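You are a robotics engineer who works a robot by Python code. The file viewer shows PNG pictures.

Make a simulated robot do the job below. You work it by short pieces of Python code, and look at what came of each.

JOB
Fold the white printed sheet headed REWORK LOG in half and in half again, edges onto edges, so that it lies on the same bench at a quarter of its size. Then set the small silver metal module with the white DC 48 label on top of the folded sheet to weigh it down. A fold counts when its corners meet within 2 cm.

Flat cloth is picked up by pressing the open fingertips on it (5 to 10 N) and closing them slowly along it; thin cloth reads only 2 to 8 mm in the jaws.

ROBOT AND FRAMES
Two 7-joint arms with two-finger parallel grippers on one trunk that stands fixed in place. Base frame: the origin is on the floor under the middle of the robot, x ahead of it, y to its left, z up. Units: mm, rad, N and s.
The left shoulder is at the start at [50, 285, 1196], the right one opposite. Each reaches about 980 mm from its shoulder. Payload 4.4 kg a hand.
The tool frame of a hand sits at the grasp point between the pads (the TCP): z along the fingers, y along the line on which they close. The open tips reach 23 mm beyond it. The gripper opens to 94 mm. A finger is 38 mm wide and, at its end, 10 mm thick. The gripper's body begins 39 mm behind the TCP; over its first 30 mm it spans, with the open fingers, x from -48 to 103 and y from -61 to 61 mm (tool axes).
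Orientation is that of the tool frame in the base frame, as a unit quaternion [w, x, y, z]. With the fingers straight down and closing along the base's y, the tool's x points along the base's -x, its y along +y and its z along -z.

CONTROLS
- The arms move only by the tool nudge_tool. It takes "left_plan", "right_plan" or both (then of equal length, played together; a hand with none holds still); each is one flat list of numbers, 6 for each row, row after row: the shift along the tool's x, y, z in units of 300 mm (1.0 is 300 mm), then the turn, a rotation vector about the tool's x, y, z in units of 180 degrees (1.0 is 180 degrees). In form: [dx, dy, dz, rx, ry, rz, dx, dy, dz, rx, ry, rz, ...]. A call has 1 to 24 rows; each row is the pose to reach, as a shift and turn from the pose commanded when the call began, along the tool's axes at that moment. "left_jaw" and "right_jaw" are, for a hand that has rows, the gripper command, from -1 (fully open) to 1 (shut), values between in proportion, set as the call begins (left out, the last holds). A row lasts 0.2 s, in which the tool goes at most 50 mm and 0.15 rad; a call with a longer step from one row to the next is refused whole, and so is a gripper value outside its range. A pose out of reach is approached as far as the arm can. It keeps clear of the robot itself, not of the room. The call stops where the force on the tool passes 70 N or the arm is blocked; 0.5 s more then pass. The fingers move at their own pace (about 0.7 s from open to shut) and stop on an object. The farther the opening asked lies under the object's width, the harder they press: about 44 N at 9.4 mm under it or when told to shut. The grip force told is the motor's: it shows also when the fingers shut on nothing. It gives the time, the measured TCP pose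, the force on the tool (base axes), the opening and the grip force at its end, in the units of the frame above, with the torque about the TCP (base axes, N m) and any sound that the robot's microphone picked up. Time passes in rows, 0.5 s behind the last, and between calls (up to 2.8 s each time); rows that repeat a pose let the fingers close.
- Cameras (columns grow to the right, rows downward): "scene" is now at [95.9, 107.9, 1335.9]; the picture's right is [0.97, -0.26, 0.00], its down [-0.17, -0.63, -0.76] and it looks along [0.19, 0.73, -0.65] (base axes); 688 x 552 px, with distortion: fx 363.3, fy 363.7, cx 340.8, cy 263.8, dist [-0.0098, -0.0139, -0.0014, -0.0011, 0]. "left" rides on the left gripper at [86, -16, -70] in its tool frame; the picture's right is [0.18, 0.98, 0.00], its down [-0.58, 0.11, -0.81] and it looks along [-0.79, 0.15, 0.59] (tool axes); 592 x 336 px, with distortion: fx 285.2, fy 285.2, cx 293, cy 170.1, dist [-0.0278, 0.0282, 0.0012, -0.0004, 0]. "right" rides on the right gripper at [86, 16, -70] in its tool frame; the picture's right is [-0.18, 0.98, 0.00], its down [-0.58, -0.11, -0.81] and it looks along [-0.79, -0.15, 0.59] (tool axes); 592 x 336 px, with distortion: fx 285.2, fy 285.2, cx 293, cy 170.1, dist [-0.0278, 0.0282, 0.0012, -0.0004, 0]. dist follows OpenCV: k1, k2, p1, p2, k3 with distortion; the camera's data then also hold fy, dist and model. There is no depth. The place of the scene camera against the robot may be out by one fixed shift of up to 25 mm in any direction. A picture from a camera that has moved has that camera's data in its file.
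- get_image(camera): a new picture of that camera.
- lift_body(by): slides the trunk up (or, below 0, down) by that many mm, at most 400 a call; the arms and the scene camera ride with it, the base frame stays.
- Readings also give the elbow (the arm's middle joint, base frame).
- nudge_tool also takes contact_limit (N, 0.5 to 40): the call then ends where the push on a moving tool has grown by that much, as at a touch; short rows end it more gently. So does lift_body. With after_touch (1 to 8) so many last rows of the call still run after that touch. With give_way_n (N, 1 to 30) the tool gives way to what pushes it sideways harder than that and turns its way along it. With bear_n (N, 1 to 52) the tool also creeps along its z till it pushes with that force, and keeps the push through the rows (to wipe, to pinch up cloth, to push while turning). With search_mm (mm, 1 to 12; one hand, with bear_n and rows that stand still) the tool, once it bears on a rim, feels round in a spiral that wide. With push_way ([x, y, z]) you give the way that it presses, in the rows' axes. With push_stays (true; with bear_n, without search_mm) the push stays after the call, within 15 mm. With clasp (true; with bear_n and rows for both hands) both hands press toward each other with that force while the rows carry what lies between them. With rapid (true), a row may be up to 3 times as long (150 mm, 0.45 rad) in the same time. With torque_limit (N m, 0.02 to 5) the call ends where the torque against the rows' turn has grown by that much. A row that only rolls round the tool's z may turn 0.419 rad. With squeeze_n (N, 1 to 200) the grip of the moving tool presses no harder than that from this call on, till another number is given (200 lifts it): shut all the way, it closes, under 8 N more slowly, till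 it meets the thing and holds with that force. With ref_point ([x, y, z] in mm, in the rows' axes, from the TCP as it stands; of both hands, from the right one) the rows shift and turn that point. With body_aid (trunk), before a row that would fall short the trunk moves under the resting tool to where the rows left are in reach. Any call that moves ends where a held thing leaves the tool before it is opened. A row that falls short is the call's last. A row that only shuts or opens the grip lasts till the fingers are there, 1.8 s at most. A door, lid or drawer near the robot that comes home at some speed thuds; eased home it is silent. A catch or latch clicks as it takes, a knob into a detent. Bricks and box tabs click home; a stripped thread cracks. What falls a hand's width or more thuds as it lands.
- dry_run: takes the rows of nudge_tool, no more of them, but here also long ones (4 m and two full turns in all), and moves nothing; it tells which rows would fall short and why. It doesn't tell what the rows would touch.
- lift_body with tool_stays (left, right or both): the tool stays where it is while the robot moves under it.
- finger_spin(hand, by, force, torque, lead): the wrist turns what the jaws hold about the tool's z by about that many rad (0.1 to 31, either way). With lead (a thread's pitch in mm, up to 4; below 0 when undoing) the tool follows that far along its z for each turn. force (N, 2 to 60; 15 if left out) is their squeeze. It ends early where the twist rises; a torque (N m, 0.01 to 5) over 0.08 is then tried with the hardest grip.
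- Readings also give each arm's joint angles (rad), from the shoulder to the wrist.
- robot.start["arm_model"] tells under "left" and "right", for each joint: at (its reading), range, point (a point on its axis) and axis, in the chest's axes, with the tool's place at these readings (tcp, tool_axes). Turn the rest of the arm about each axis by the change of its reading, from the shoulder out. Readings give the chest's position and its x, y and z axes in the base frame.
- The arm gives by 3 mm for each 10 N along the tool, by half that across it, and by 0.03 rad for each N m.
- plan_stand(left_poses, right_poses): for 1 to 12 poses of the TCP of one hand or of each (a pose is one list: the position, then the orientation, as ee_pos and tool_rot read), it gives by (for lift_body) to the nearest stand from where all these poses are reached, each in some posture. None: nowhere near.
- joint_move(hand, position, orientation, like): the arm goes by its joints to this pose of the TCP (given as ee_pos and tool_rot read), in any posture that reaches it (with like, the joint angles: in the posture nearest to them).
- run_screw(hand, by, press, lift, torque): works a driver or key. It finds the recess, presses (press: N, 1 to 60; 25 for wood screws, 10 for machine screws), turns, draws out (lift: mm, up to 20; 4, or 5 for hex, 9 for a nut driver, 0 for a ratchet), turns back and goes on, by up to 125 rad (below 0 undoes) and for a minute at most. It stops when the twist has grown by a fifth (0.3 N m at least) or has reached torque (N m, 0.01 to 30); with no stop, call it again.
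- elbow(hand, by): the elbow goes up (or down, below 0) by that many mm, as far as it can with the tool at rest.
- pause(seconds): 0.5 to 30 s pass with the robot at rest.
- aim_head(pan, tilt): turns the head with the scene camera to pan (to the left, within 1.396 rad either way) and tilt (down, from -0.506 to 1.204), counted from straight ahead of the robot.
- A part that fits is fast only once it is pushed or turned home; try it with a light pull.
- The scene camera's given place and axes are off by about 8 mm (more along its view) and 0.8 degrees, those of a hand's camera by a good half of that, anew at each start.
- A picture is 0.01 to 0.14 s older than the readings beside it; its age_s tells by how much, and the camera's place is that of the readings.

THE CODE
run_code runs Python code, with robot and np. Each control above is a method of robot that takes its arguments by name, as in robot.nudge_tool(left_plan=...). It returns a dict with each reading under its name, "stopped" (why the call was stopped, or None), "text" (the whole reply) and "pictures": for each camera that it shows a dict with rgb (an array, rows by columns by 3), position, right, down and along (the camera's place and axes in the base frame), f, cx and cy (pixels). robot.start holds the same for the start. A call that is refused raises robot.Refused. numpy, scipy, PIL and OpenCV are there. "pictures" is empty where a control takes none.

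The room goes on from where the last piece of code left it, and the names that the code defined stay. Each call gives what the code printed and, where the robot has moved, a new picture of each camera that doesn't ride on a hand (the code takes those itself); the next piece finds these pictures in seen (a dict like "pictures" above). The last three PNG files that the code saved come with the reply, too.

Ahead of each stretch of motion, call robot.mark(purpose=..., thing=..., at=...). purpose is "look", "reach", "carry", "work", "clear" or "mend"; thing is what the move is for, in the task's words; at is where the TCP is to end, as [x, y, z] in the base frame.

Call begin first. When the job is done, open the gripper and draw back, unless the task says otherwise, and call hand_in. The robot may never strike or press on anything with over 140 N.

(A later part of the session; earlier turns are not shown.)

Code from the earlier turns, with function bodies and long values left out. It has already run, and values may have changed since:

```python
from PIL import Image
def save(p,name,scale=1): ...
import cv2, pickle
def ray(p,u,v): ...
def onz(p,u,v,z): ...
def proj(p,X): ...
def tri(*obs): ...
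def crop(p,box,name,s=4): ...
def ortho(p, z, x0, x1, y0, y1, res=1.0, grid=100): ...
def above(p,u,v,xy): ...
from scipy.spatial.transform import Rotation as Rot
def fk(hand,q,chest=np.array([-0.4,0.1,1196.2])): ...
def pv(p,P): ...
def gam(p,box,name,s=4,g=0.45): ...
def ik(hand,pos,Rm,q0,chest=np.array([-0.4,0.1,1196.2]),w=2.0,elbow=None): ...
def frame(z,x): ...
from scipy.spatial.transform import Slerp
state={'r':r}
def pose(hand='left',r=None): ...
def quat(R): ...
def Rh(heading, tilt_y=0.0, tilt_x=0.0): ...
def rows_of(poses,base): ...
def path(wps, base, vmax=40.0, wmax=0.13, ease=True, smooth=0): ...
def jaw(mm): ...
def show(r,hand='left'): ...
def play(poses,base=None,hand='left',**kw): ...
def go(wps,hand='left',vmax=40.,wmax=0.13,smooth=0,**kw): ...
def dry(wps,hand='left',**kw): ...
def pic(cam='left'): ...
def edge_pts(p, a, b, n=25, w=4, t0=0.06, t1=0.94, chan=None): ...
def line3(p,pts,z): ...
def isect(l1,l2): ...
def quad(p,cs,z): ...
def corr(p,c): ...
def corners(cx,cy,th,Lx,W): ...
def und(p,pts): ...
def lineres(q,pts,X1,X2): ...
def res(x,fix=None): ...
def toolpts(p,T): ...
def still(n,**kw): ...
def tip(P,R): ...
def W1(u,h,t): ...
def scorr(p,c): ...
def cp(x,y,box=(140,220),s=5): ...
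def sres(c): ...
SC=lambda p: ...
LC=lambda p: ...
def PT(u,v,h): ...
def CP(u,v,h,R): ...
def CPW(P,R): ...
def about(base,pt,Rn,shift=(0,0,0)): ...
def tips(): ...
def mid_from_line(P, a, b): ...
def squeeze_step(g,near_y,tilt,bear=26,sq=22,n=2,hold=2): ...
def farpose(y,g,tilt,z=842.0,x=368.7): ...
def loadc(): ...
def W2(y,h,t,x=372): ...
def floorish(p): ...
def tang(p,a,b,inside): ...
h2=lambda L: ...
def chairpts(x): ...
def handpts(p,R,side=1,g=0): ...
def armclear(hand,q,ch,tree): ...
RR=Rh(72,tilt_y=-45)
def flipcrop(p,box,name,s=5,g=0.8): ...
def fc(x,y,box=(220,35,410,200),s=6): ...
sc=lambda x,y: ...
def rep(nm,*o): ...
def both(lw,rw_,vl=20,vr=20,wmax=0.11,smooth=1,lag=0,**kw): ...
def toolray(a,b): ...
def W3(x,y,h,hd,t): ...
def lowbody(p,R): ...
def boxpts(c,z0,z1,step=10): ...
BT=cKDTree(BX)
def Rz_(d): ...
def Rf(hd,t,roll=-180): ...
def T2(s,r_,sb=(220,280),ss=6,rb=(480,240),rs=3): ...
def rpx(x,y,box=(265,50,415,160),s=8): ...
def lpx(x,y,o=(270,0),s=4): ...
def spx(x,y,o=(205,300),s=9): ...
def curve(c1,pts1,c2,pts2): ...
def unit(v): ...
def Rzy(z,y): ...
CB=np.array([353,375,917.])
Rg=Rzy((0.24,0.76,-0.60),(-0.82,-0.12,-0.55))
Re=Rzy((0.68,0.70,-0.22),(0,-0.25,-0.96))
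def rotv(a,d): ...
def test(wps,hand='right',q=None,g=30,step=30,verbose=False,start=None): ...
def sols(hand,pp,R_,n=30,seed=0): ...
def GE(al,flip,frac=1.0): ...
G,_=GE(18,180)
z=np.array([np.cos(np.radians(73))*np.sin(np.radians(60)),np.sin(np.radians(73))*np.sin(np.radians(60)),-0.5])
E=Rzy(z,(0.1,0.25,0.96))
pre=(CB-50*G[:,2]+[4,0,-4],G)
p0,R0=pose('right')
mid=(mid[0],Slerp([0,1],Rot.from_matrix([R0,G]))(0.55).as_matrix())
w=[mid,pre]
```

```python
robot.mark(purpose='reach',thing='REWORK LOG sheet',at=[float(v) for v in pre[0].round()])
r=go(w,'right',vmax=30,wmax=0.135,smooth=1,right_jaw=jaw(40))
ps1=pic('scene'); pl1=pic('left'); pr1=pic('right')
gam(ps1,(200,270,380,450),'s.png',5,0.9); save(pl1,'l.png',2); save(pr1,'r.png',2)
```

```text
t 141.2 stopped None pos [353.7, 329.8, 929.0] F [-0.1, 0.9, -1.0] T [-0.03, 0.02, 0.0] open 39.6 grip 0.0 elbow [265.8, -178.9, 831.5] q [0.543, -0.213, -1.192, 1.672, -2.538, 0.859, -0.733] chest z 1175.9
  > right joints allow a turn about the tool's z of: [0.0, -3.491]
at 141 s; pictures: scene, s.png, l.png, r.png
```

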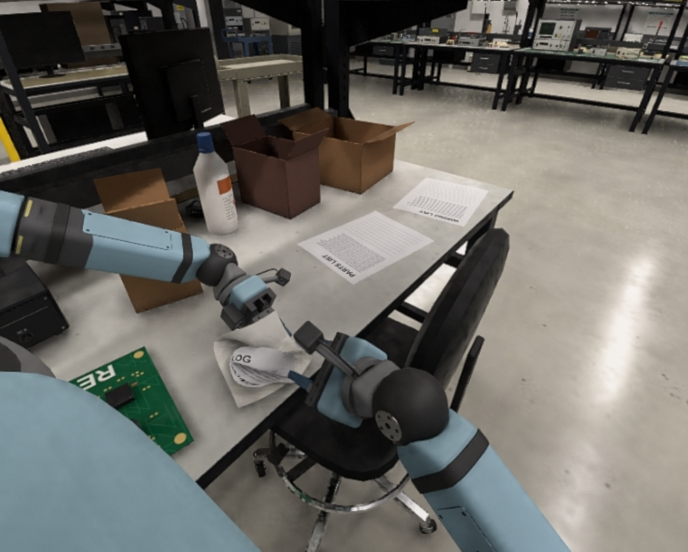

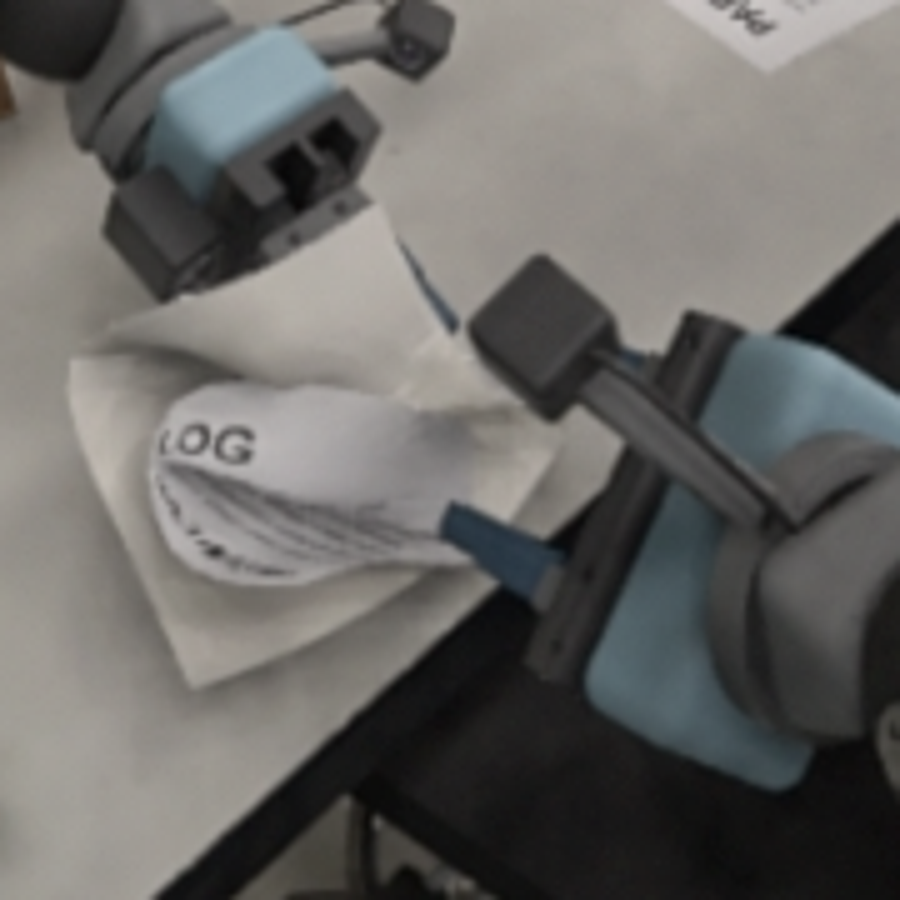

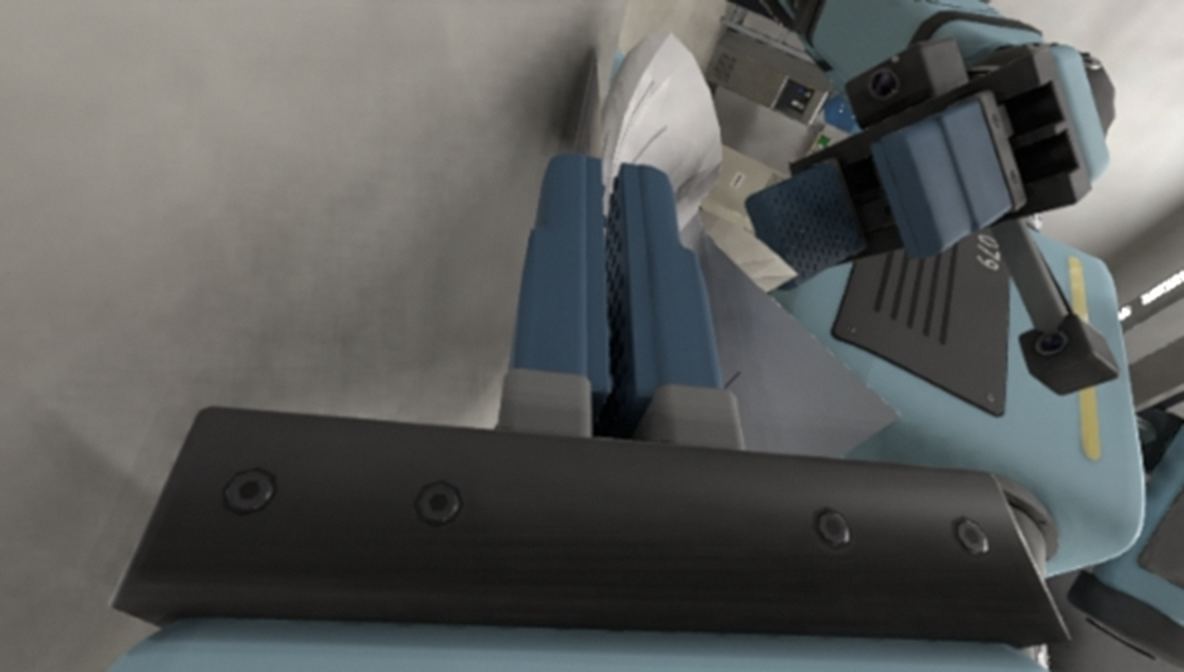

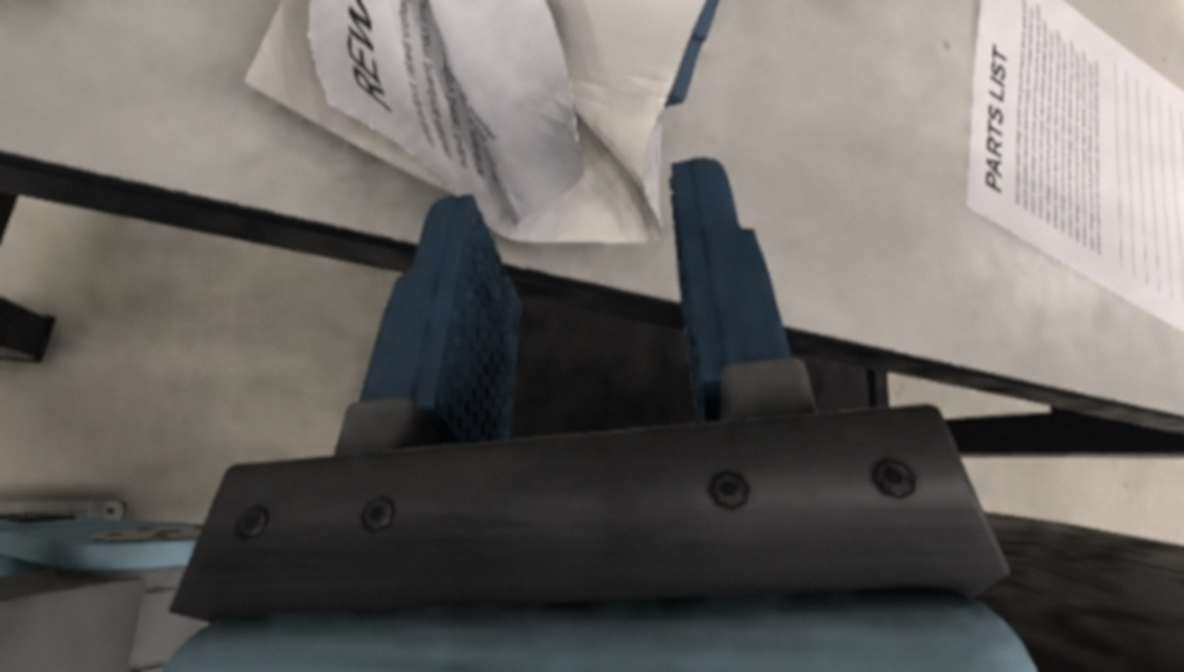

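```python
a=np.array(Image.fromarray((255*(pr1['rgb']/255.)**1.6).astype('u1')).crop((110,0,380,150)).resize((1350,750),Image.BICUBIC))
Image.fromarray(a).save('r0.png')
pts=np.array([CB,(362,383,904),(366,387,894),(365,387,884),(360,384,870),(353,391,912),(352,405,905),(347,426,899),(308,380,890),(332,376,873),(408,389,858),(268,402,859)])
for i,uv in enumerate(proj(pr1,pts)):
    u,v=((uv+0.5-[110,0])*5).astype(int); cv2.circle(a,(u,v),4,(255,0,0),-1); cv2.putText(a,str(i),(u+4,v),0,0.6,(255,255,0),2)
Image.fromarray(a).save('r.png')
pR,RRt=pose('right'); print(((pts-pR)@RRt).round())
```

```text
[[  8.   0.  46.]
 [ -4.   2.  59.]
 [-13.   1.  67.]
 [-20.  -6.  71.]
 [-29. -18.  73.]
 [ 10.  -0.  63.]
 [ 10.  -3.  78.]
 [ 16.  -7. 100.]
 [ 14. -51.  58.]
 [-14. -41.  62.]
 [-62.  17.  86.]
 [ 20. -97.  87.]]
at 141 s; pictures: r0.png, r.png
```

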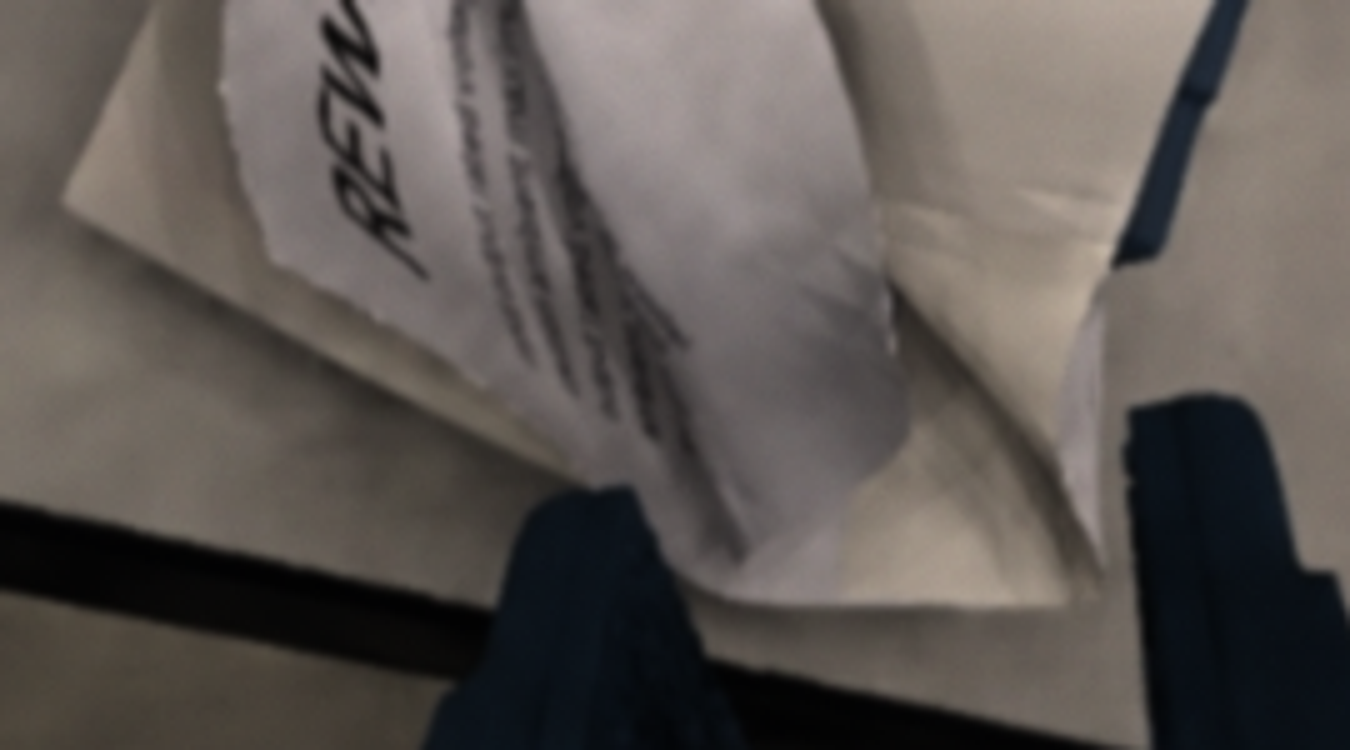

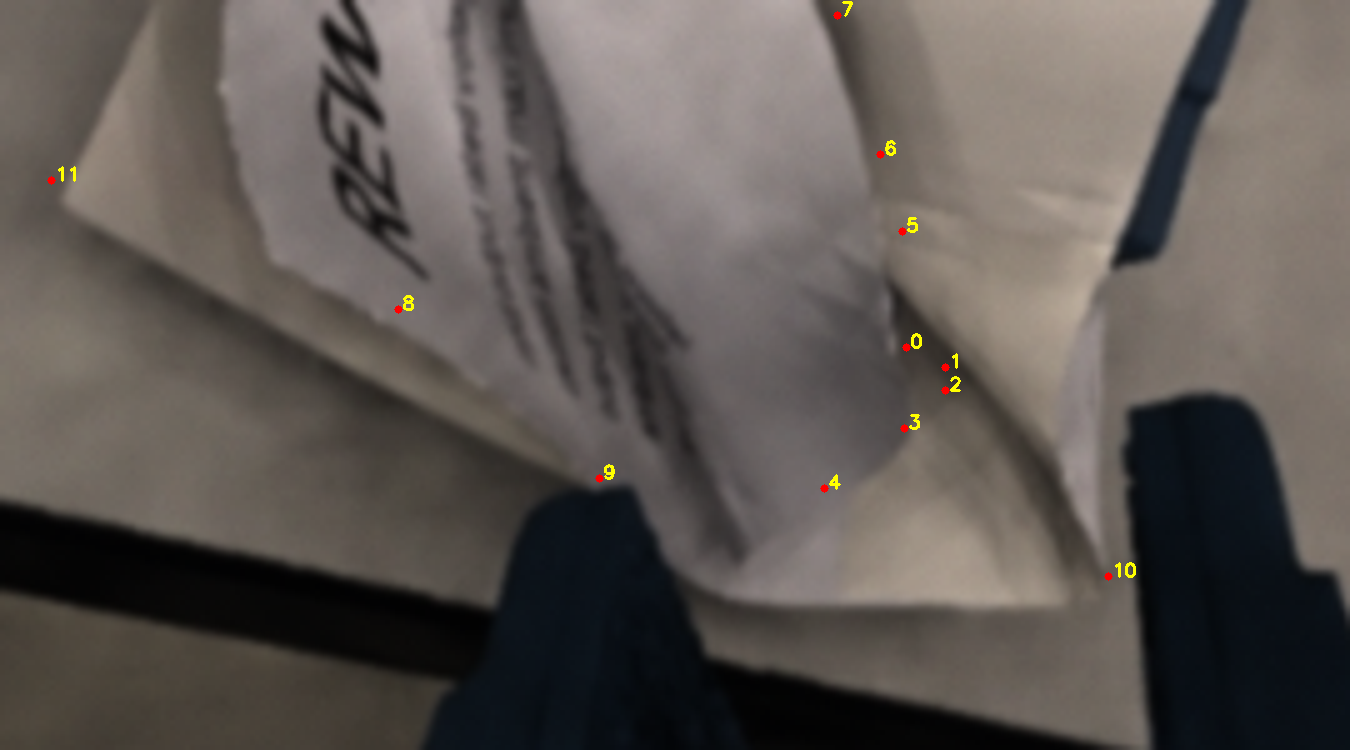

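```python
pR,RRt=pose('right'); gp=pR+RRt@np.array([1,-1,52.])
robot.mark(purpose='reach',thing='REWORK LOG sheet',at=[float(v) for v in gp.round()])
r=go([(gp,G)],'right',vmax=16)
r=robot.nudge_tool(right_plan=[0.]*6*2,right_jaw=1,squeeze_n=15); state['r']=r; show(r,'right')
pr2=pic('right'); pl2=pic('left'); save(pr2,'r.png',2); save(pl2,'l.png',2)
```

```text
t 142.8 stopped None pos [355.9, 379.4, 909.6] F [-0.1, -1.0, -0.1] T [-0.03, -0.04, 0.02] open 39.6 grip 0.3 elbow [313.1, -155.7, 874.8] q [0.702, -0.265, -1.34, 1.503, -2.52, 0.696, -0.572] chest z 1175.6
  > right joints allow a turn about the tool's z of: [0.0, -3.491]
t 146.5 stopped None pos [355.4, 378.2, 909.1] F [-0.6, -0.9, 0.7] T [-0.09, 0.02, 0.06] open 11.4 grip 11.5 elbow [310.6, -155.7, 873.2] q [0.698, -0.264, -1.342, 1.506, -2.524, 0.696, -0.571] chest z 1175.6
  > right joints allow a turn about the tool's z of: [0.0, -3.491]
at 147 s; pictures: scene, r.png, l.png
```

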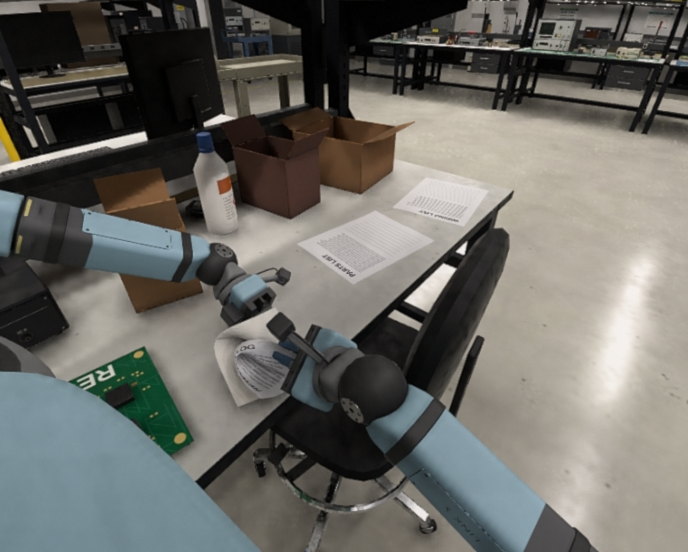

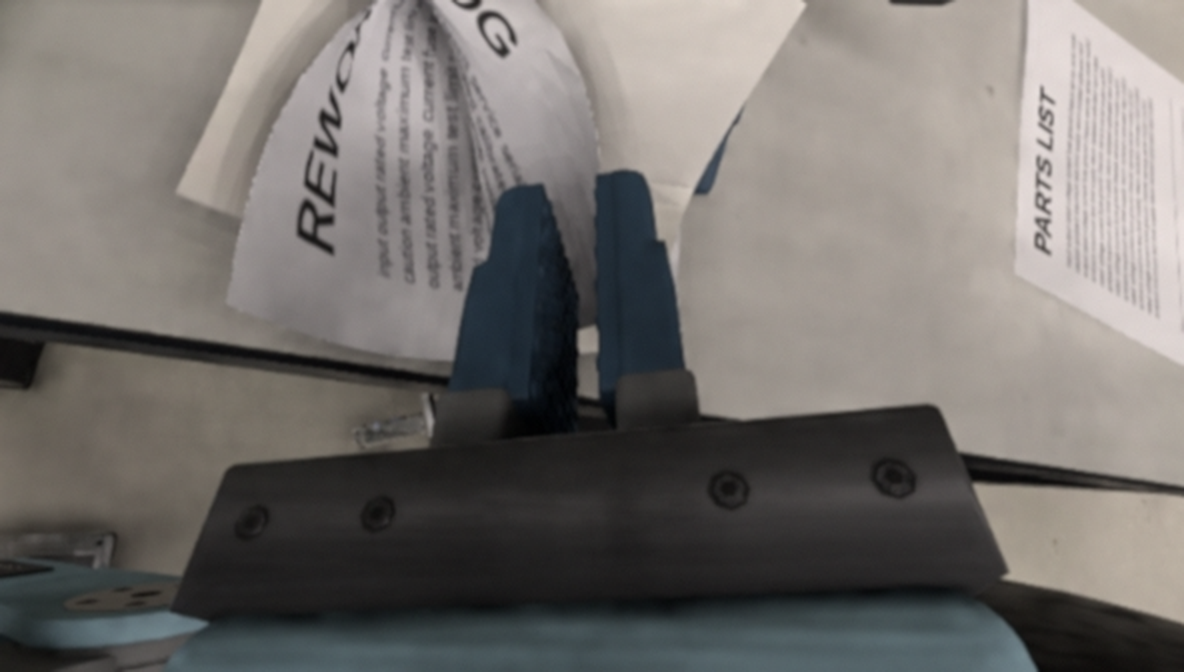

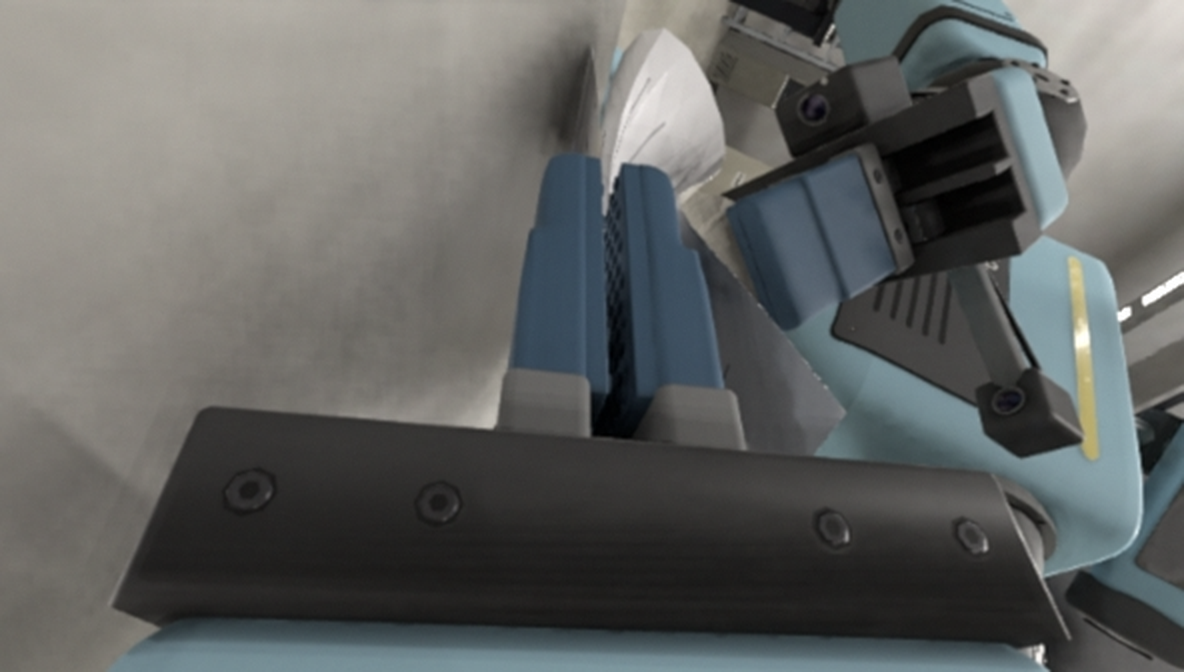

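```python
r=robot.nudge_tool(right_plan=[0.]*6,right_jaw=1,squeeze_n=40); state['r']=r; show(r,'right'); print(r['left_force'],r['left_opening'])
pr2=pic('right'); pl2=pic('left'); save(pr2,'r.png',2); save(pl2,'l.png',2)
```

```text
t 147.1 stopped None pos [355.9, 378.4, 909.6] F [-2.2, -2.3, -0.5] T [-0.09, 0.03, 0.11] open 8.4 grip 10.9 elbow [312.0, -157.9, 875.4] q [0.702, -0.264, -1.342, 1.504, -2.517, 0.7, -0.572] chest z 1175.6
  > right joints allow a turn about the tool's z of: [0.0, -3.491]
[0.8, 1.5, 3.4] 2.5
at 147 s; pictures: scene, r.png, l.png
```

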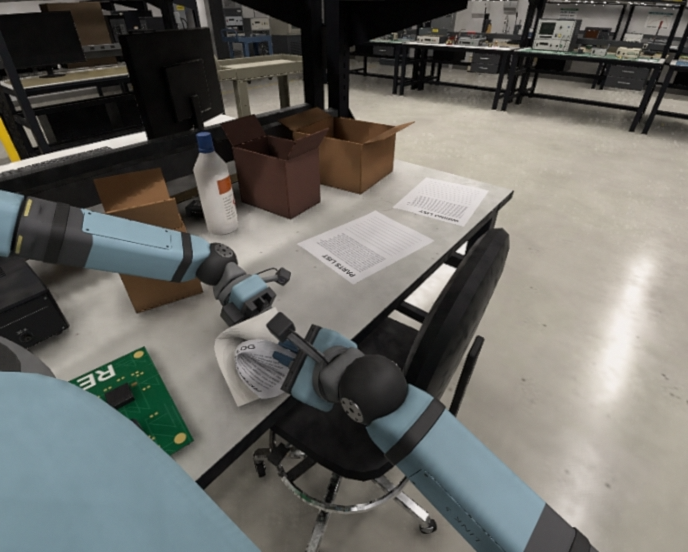

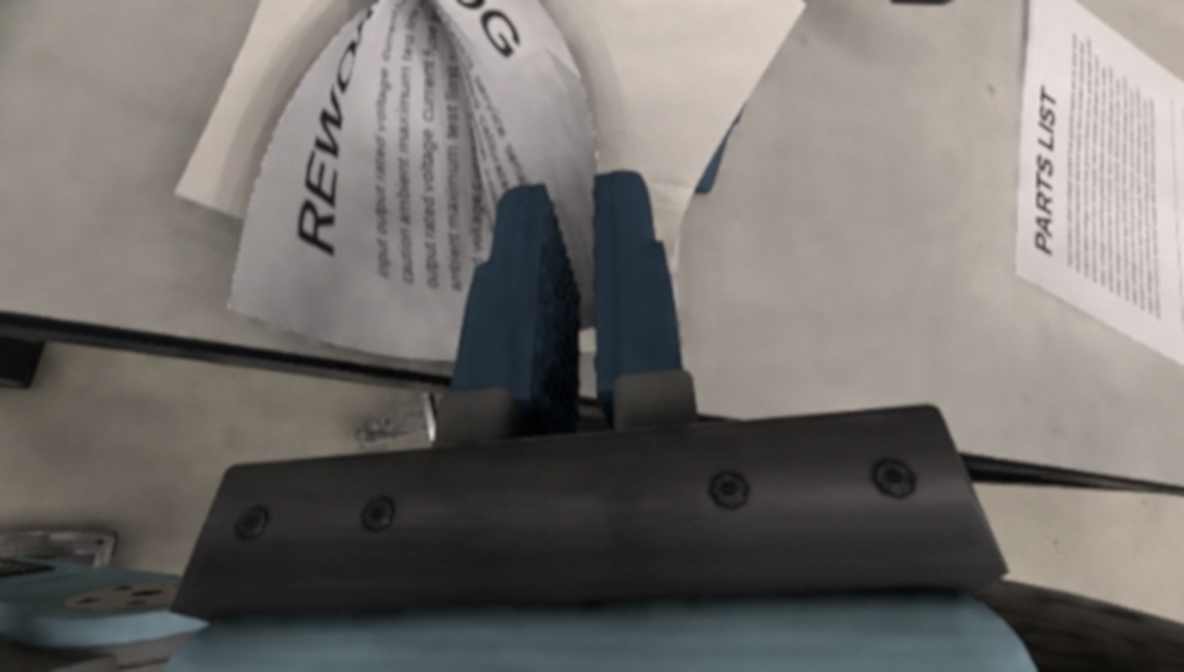

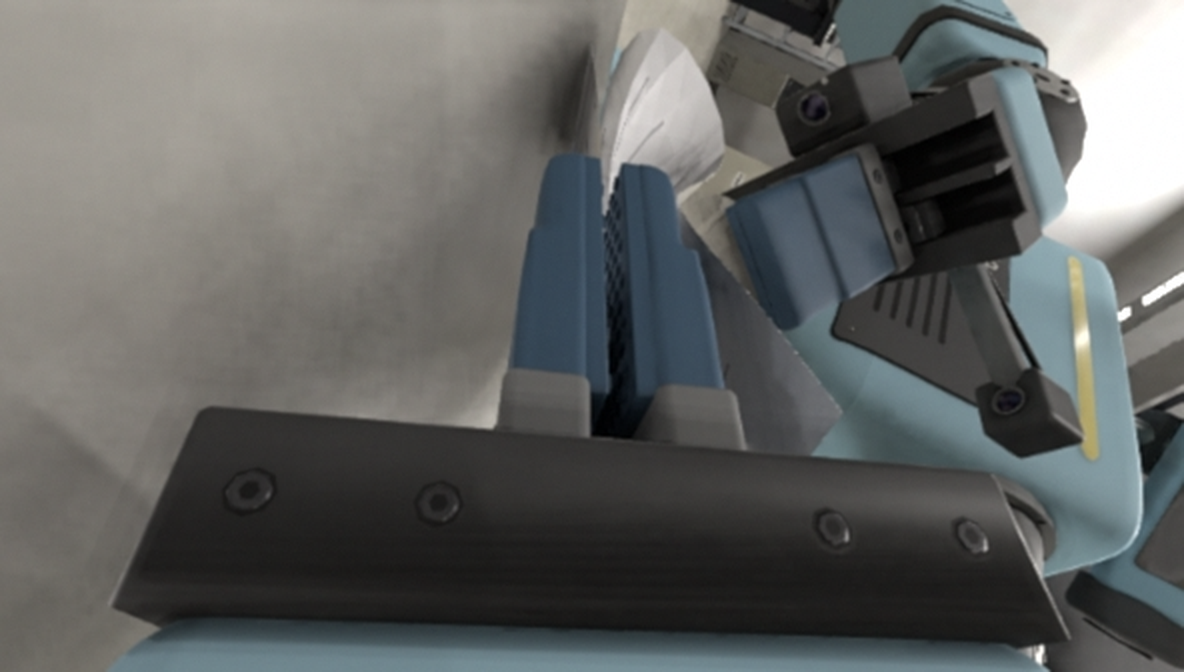

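```python
Rm=Slerp([0,1],Rot.from_matrix([G,E]))(0.55).as_matrix()
robot.mark(purpose='work',thing='REWORK LOG sheet',at=[316,380,910])
r=go([(np.array([316,380,910.]),Rm)],'right',vmax=8,contact_limit=8); print(r['left_force'],r['left_opening'])
ps2=pic('scene'); pr2=pic('right'); pl2=pic('left'); save(pr2,'r.png',2); save(pl2,'l.png',2); gam(ps2,(190,270,370,450),'s.png',5,0.9)
```

```text
t 149.6 stopped None pos [316.2, 378.9, 909.6] F [-2.1, -4.2, 0.4] T [-0.32, 0.2, 0.01] open 2.4 grip 36.1 elbow [335.4, -148.4, 896.4] q [0.791, -0.284, -1.489, 1.578, -2.751, 0.827, -0.67] chest z 1175.6
  > right joints allow a turn about the tool's z of: [0.0, -3.316]
[2.3, 4.0, 4.2] 2.5
at 150 s; pictures: scene, r.png, l.png, s.png
```

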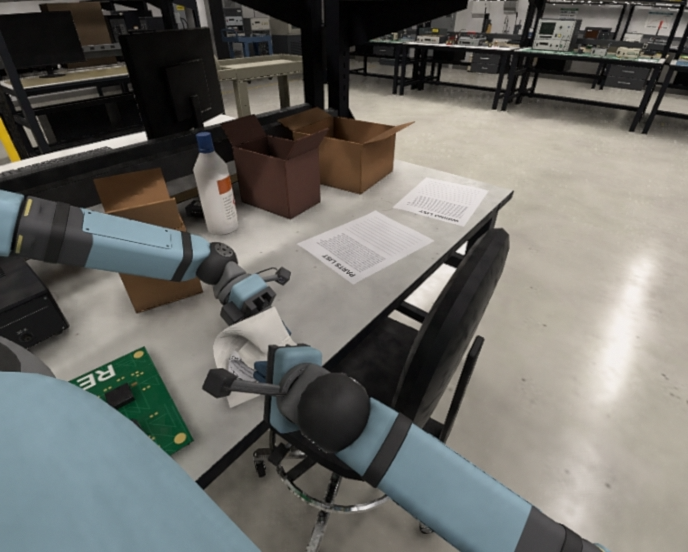

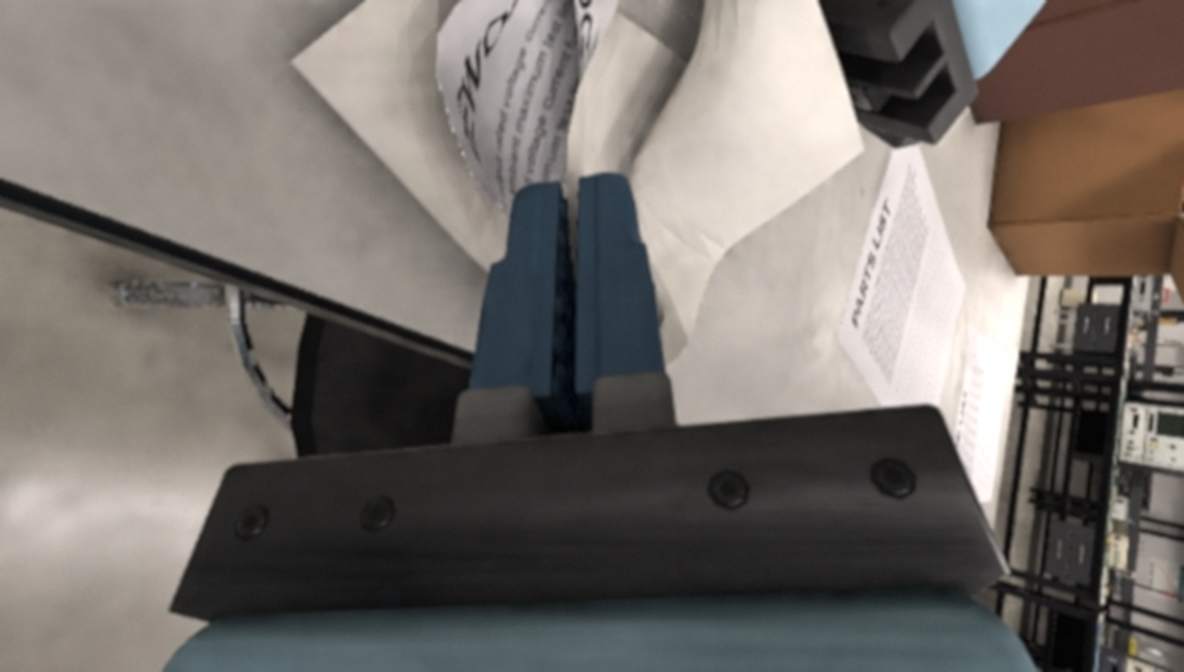

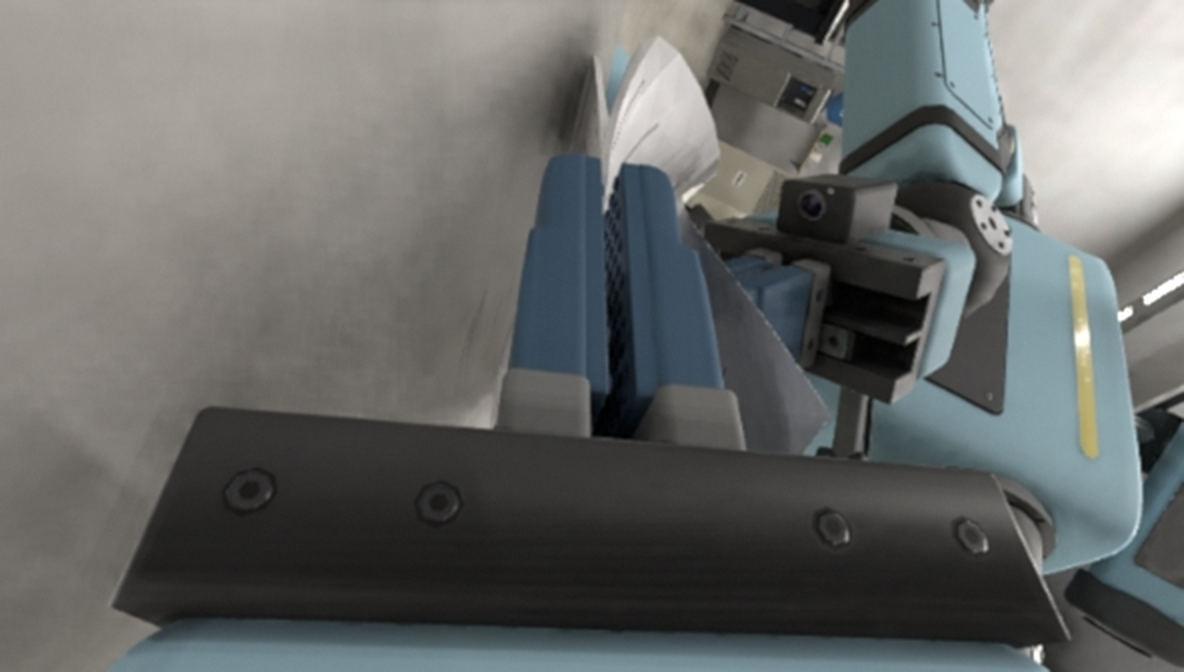

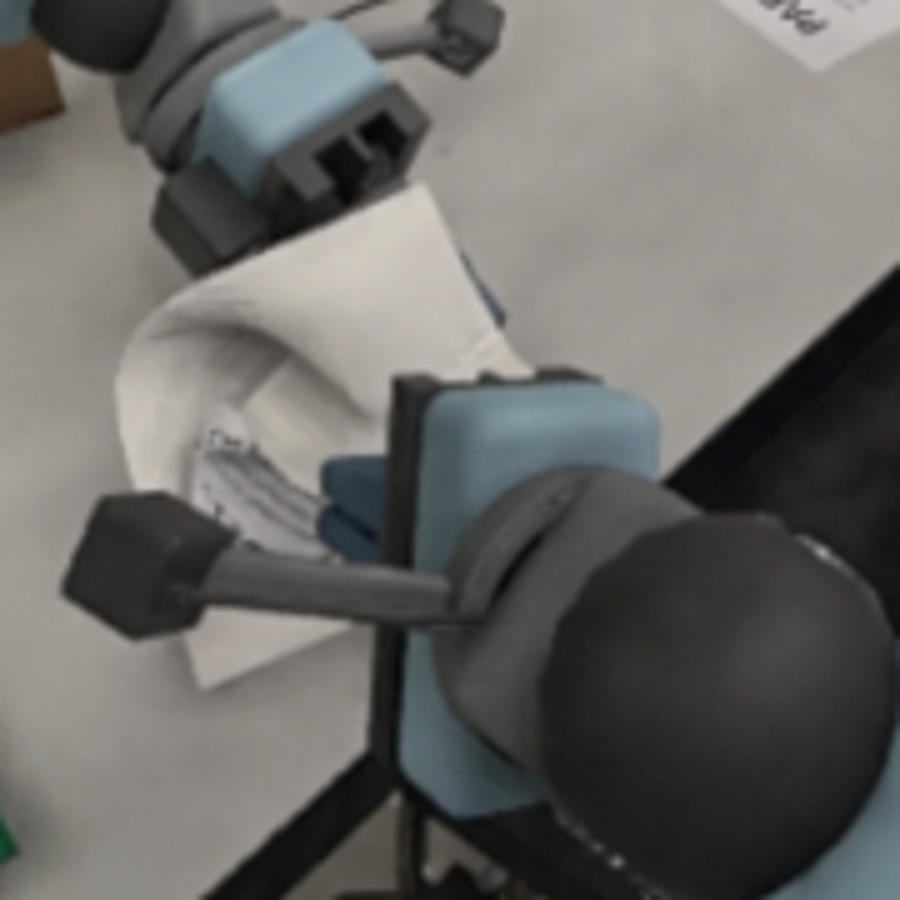

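```python
def s5(x,y): return (190+x/5-.5,270+y/5-.5)
print('B ridge'); c=curve(pr2,[(310,7),(325,18),(342,30)],SC(ps2),[s5(215,430),s5(245,397),s5(285,350),s5(310,320)])
print("B' edge"); c=curve(pr2,[(232,2),(219,25),(224,55),(236,82),(250,101)],SC(ps2),[s5(215,410),s5(195,450),s5(195,495),s5(240,545),s5(330,562)])
print("A' corner",tri((SC(ps2),*s5(203,688)),(pr2,146,32)))
print("A corner",tri((SC(ps2),*s5(422,185)),(pr2,431.5,75)))
pR,RRt=pose('right'); print(RRt.round(2))
gam(ps2,(205,300,305,410),'s.png',10,1.4); gam(pr2,(130,0,450,200),'r.png',4,1.5)
r=robot.pause(seconds=0.5) if False else None
```

```text
B ridge
   [427. 600. 748.] 0.1 2.97
   [391. 535. 819.] 3.6 2.98
   [367. 492. 866.] 7.1 3.0
B' edge
   [329. 516. 769.] 0.1 2.85
   [431. 649. 521.] 6.1 4.0
   [332. 461. 792.] 6.6 4.0
   [307. 413. 864.] 3.7 4.0
   [292. 390. 902.] 0.1 3.88
A' corner (array([261.56, 412.69, 855.91]), [array([ 1.4, -0.6]), array([-4.1, -4.5])])
A corner (array([403.64, 468.27, 917.92]), [array([1.4, 1. ]), array([ 2.7, -4.4])])
[[-0.85  0.51  0.16]
 [ 0.37  0.34  0.86]
 [ 0.38  0.79 -0.48]]
at 150 s; pictures: s.png, r.png
```

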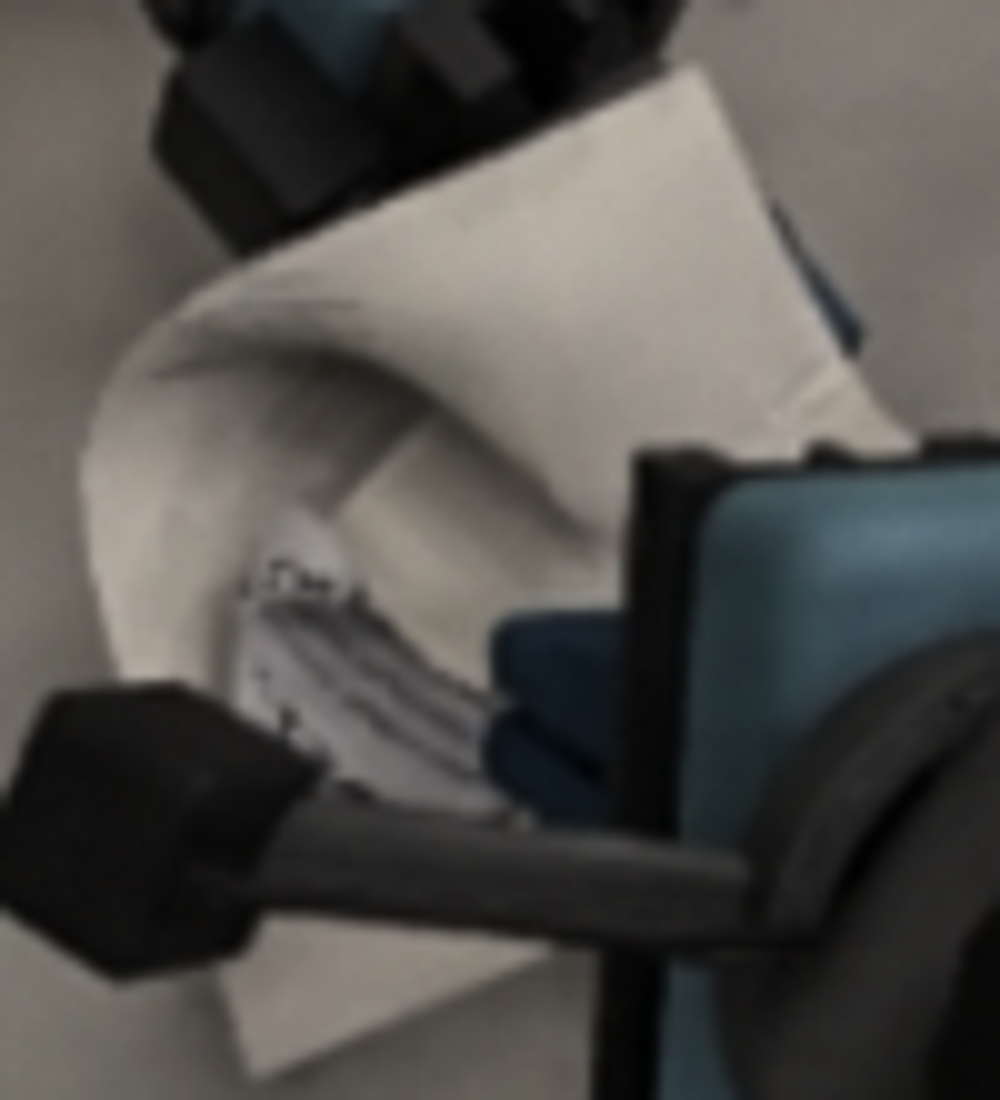

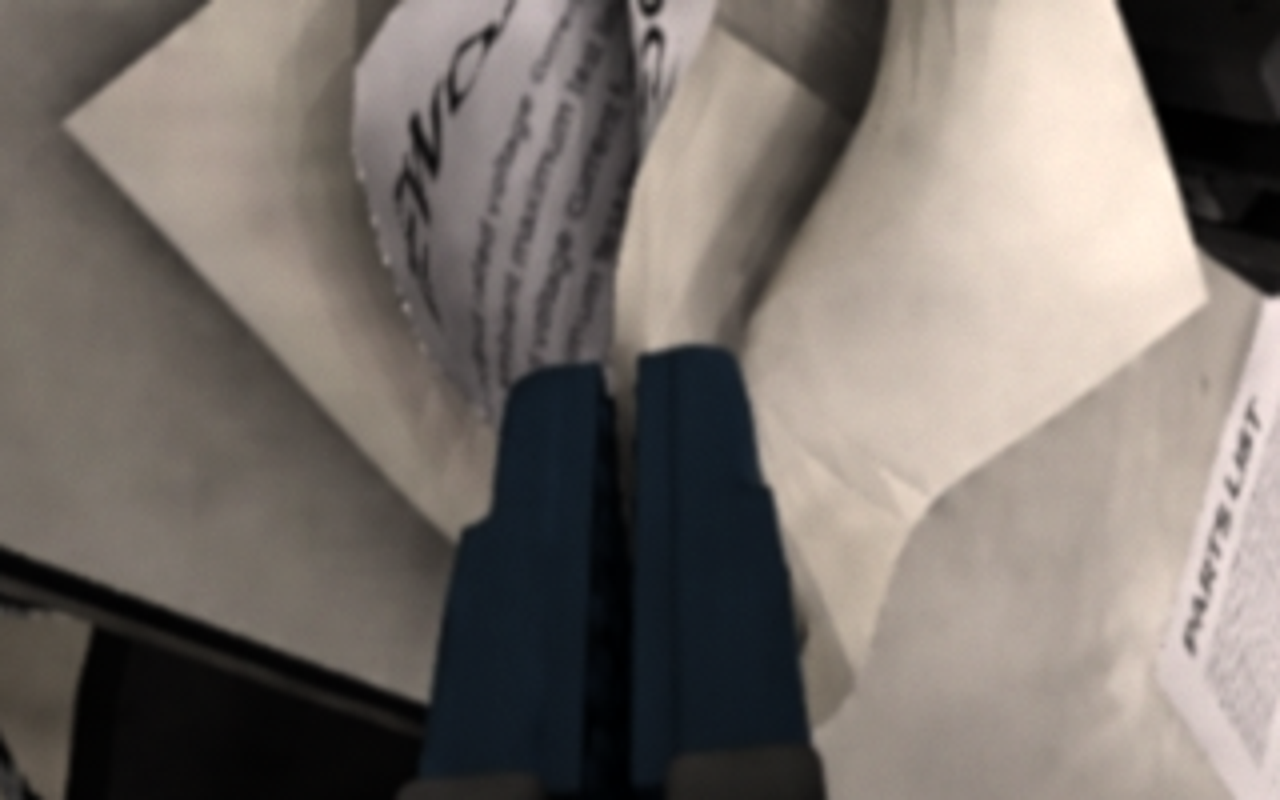

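```python
tg=(np.array([286,371,902.]),E); dry([tg],'right')
robot.mark(purpose='work',thing='REWORK LOG sheet',at=[286,371,902])
r=go([tg],'right',vmax=7,contact_limit=8); print(r['left_force'],r['left_opening'])
ps2=pic('scene'); pr2=pic('right'); pl2=pic('left'); gam(pr2,(0,0,592,336),'r.png',2,1.3); save(pl2,'l.png',2); gam(ps2,(170,280,330,440),'s.png',6,1.2)
```

```text
right hand would fall short: row 1 (row 1: joint 5 at its end (1 is at the shoulder); short by 9.0 mm and 0.105 rad; another posture of the arm reaches the last pose; with body_aid the robot looks for a place from which the rows are in reach)
t 151.3 stopped None pos [296.7, 374.8, 904.6] F [4.5, 2.7, 0.4] T [0.05, -0.05, -0.21] open 1.7 grip 33.2 elbow [399.8, -135.6, 998.3] q [1.115, -0.319, -1.765, 1.62, -2.868, 0.822, -0.387] chest z 1175.5
  > right hand out of reach, approached as far as the arm can: row 5 (row 5: joint 5 at its end (1 is at the shoulder); short by 5.0 mm and 0.052 rad)
  > right joints allow a turn about the tool's z of: [3.665, -2.793]
[-5.6, -3.0, 2.1] 2.7
at 151 s; pictures: scene, r.png, l.png, s.png
```

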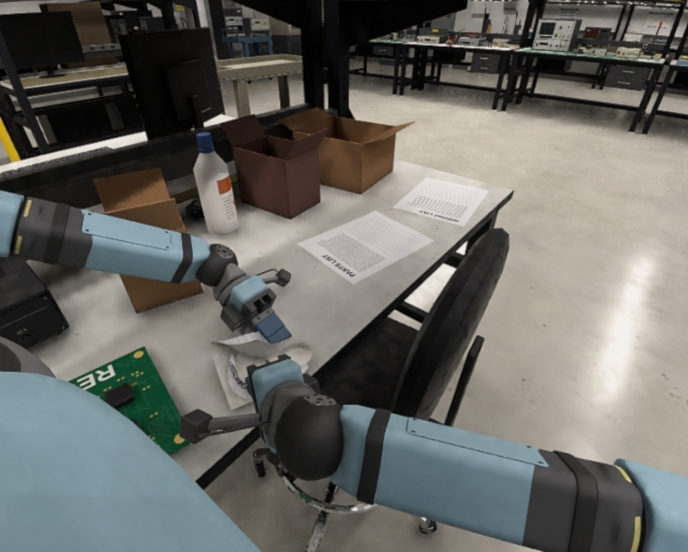

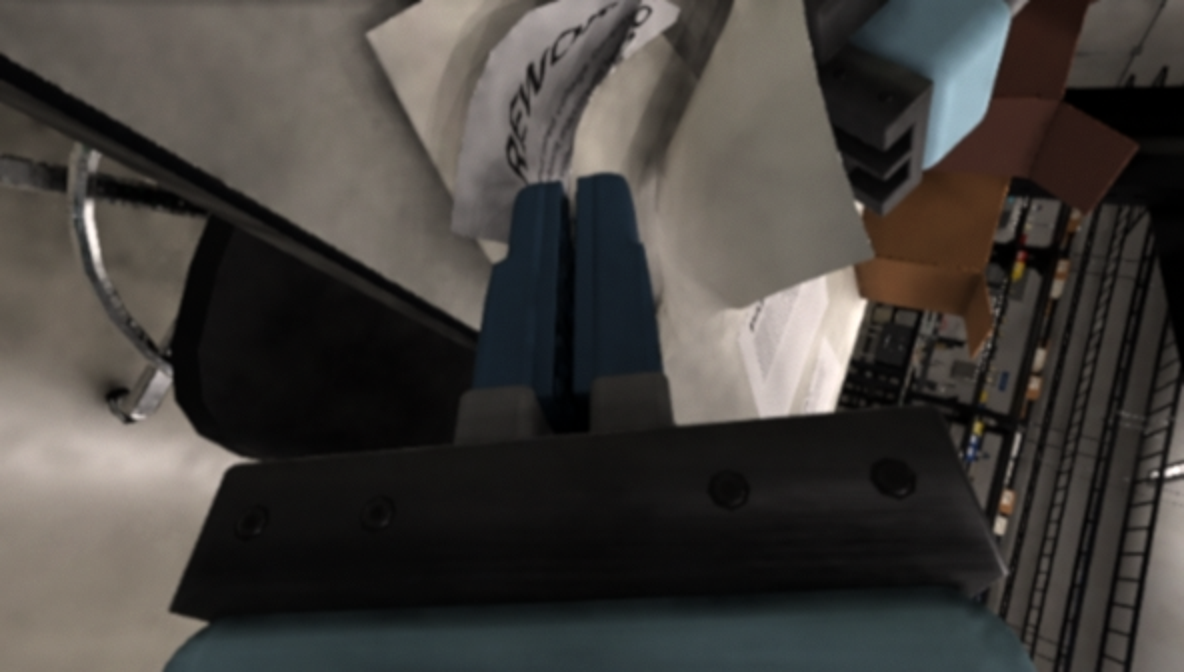

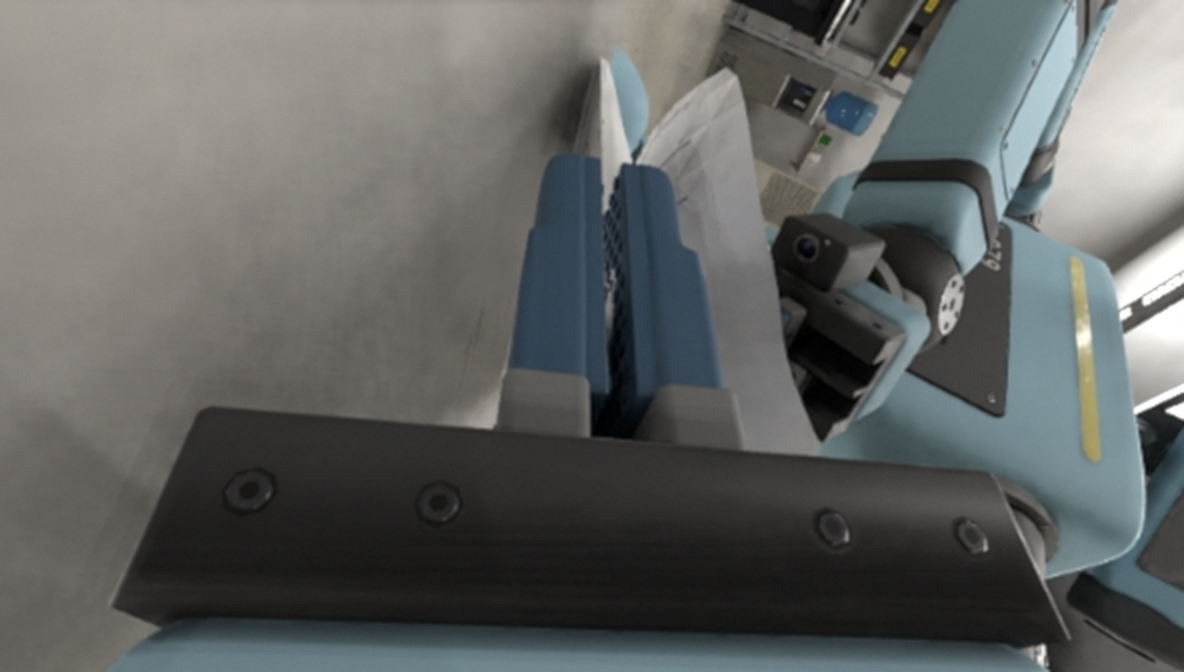

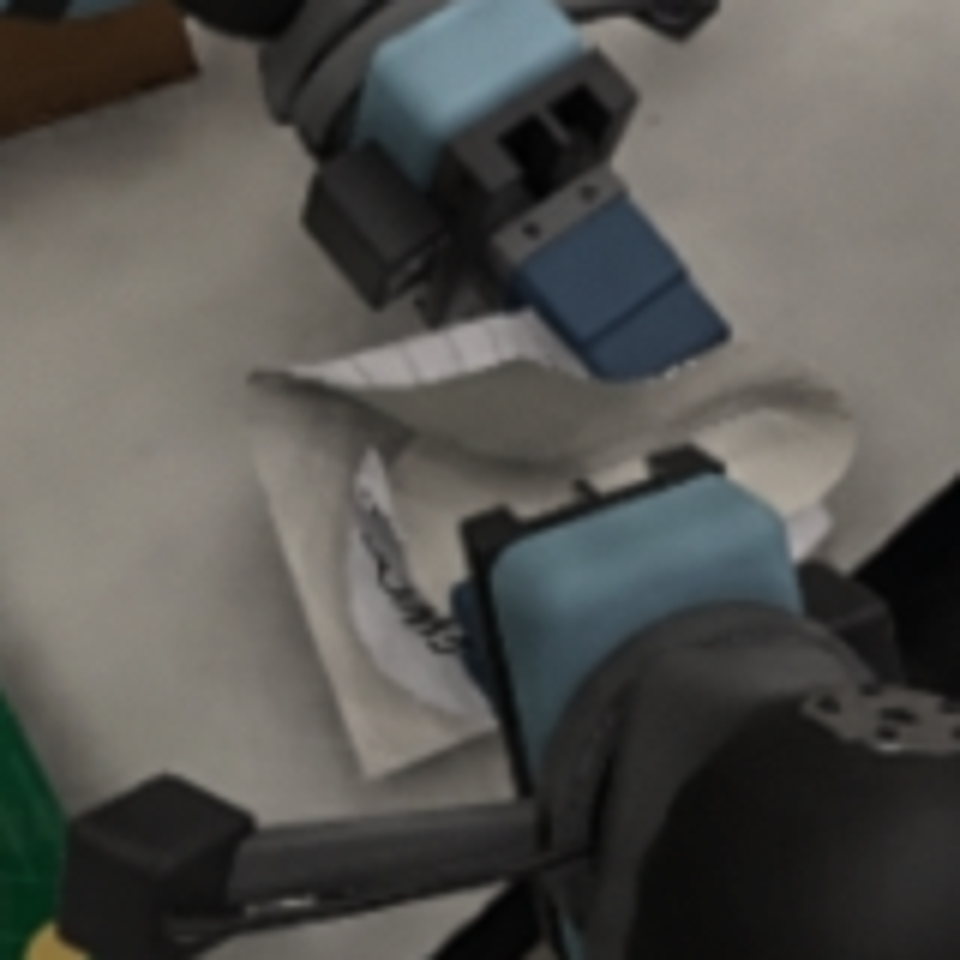

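```python
pR,RRt=pose('right'); pL,RL=pose('left')
E2=rotv([0,0,1],3)@RRt
tg=(np.array([300,375,886.]),E2); dry([tg],'right')
q0=np.array(state['r']['left_joint angles']); ch=np.array(state['r']['chest position'])
q,e=ik('left',pL+[24,0,0],RL,q0,ch); print(q.round(2),armclear('left',q,ch,BT))
robot.mark(purpose='work',thing='REWORK LOG sheet',at=[407,459,879])
r=both([(pL+[22,0,0],RL)],[tg],vl=4,vr=4,smooth=0,contact_limit=8)
ps2=pic('scene'); pr2=pic('right'); pl2=pic('left'); gam(pr2,(0,0,592,336),'r.png',2,0.8); save(pl2,'l.png',2); gam(ps2,(180,280,340,440),'s.png',6,1.0)
```

```text
every row is in reach
[ 0.82  1.53 -1.36  1.84  2.64 -1.05  2.81] (41, 122)
t 153.1 stopped stopped in row 6 (right hand): the force on the tool changed by as much as was asked; the commanded pose now lies on the row's line, as far along as the tool got pos [395.9, 456.9, 877.6] F [-1.3, -1.7, -0.1] T [-0.08, 0.03, -0.02] open 2.1 grip 44.8 elbow [69.3, 705.8, 1163.3] q [0.798, 1.564, -1.361, 1.878, 2.649, -1.035, 2.782] chest z 1175.5
  > left joints allow a turn about the tool's z of: [5.76, -0.175]
  > right joints allow a turn about the tool's z of: [0.0, 0.0]
  > stopped in row 6 (right hand): the force on the tool changed by as much as was asked; the commanded pose now lies on the row's line, as far along as the tool got
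R [302.1, 376.0, 892.9] [1.0, 2.8, 1.3] 1.7
at 153 s; pictures: scene, r.png, l.png, s.png
```

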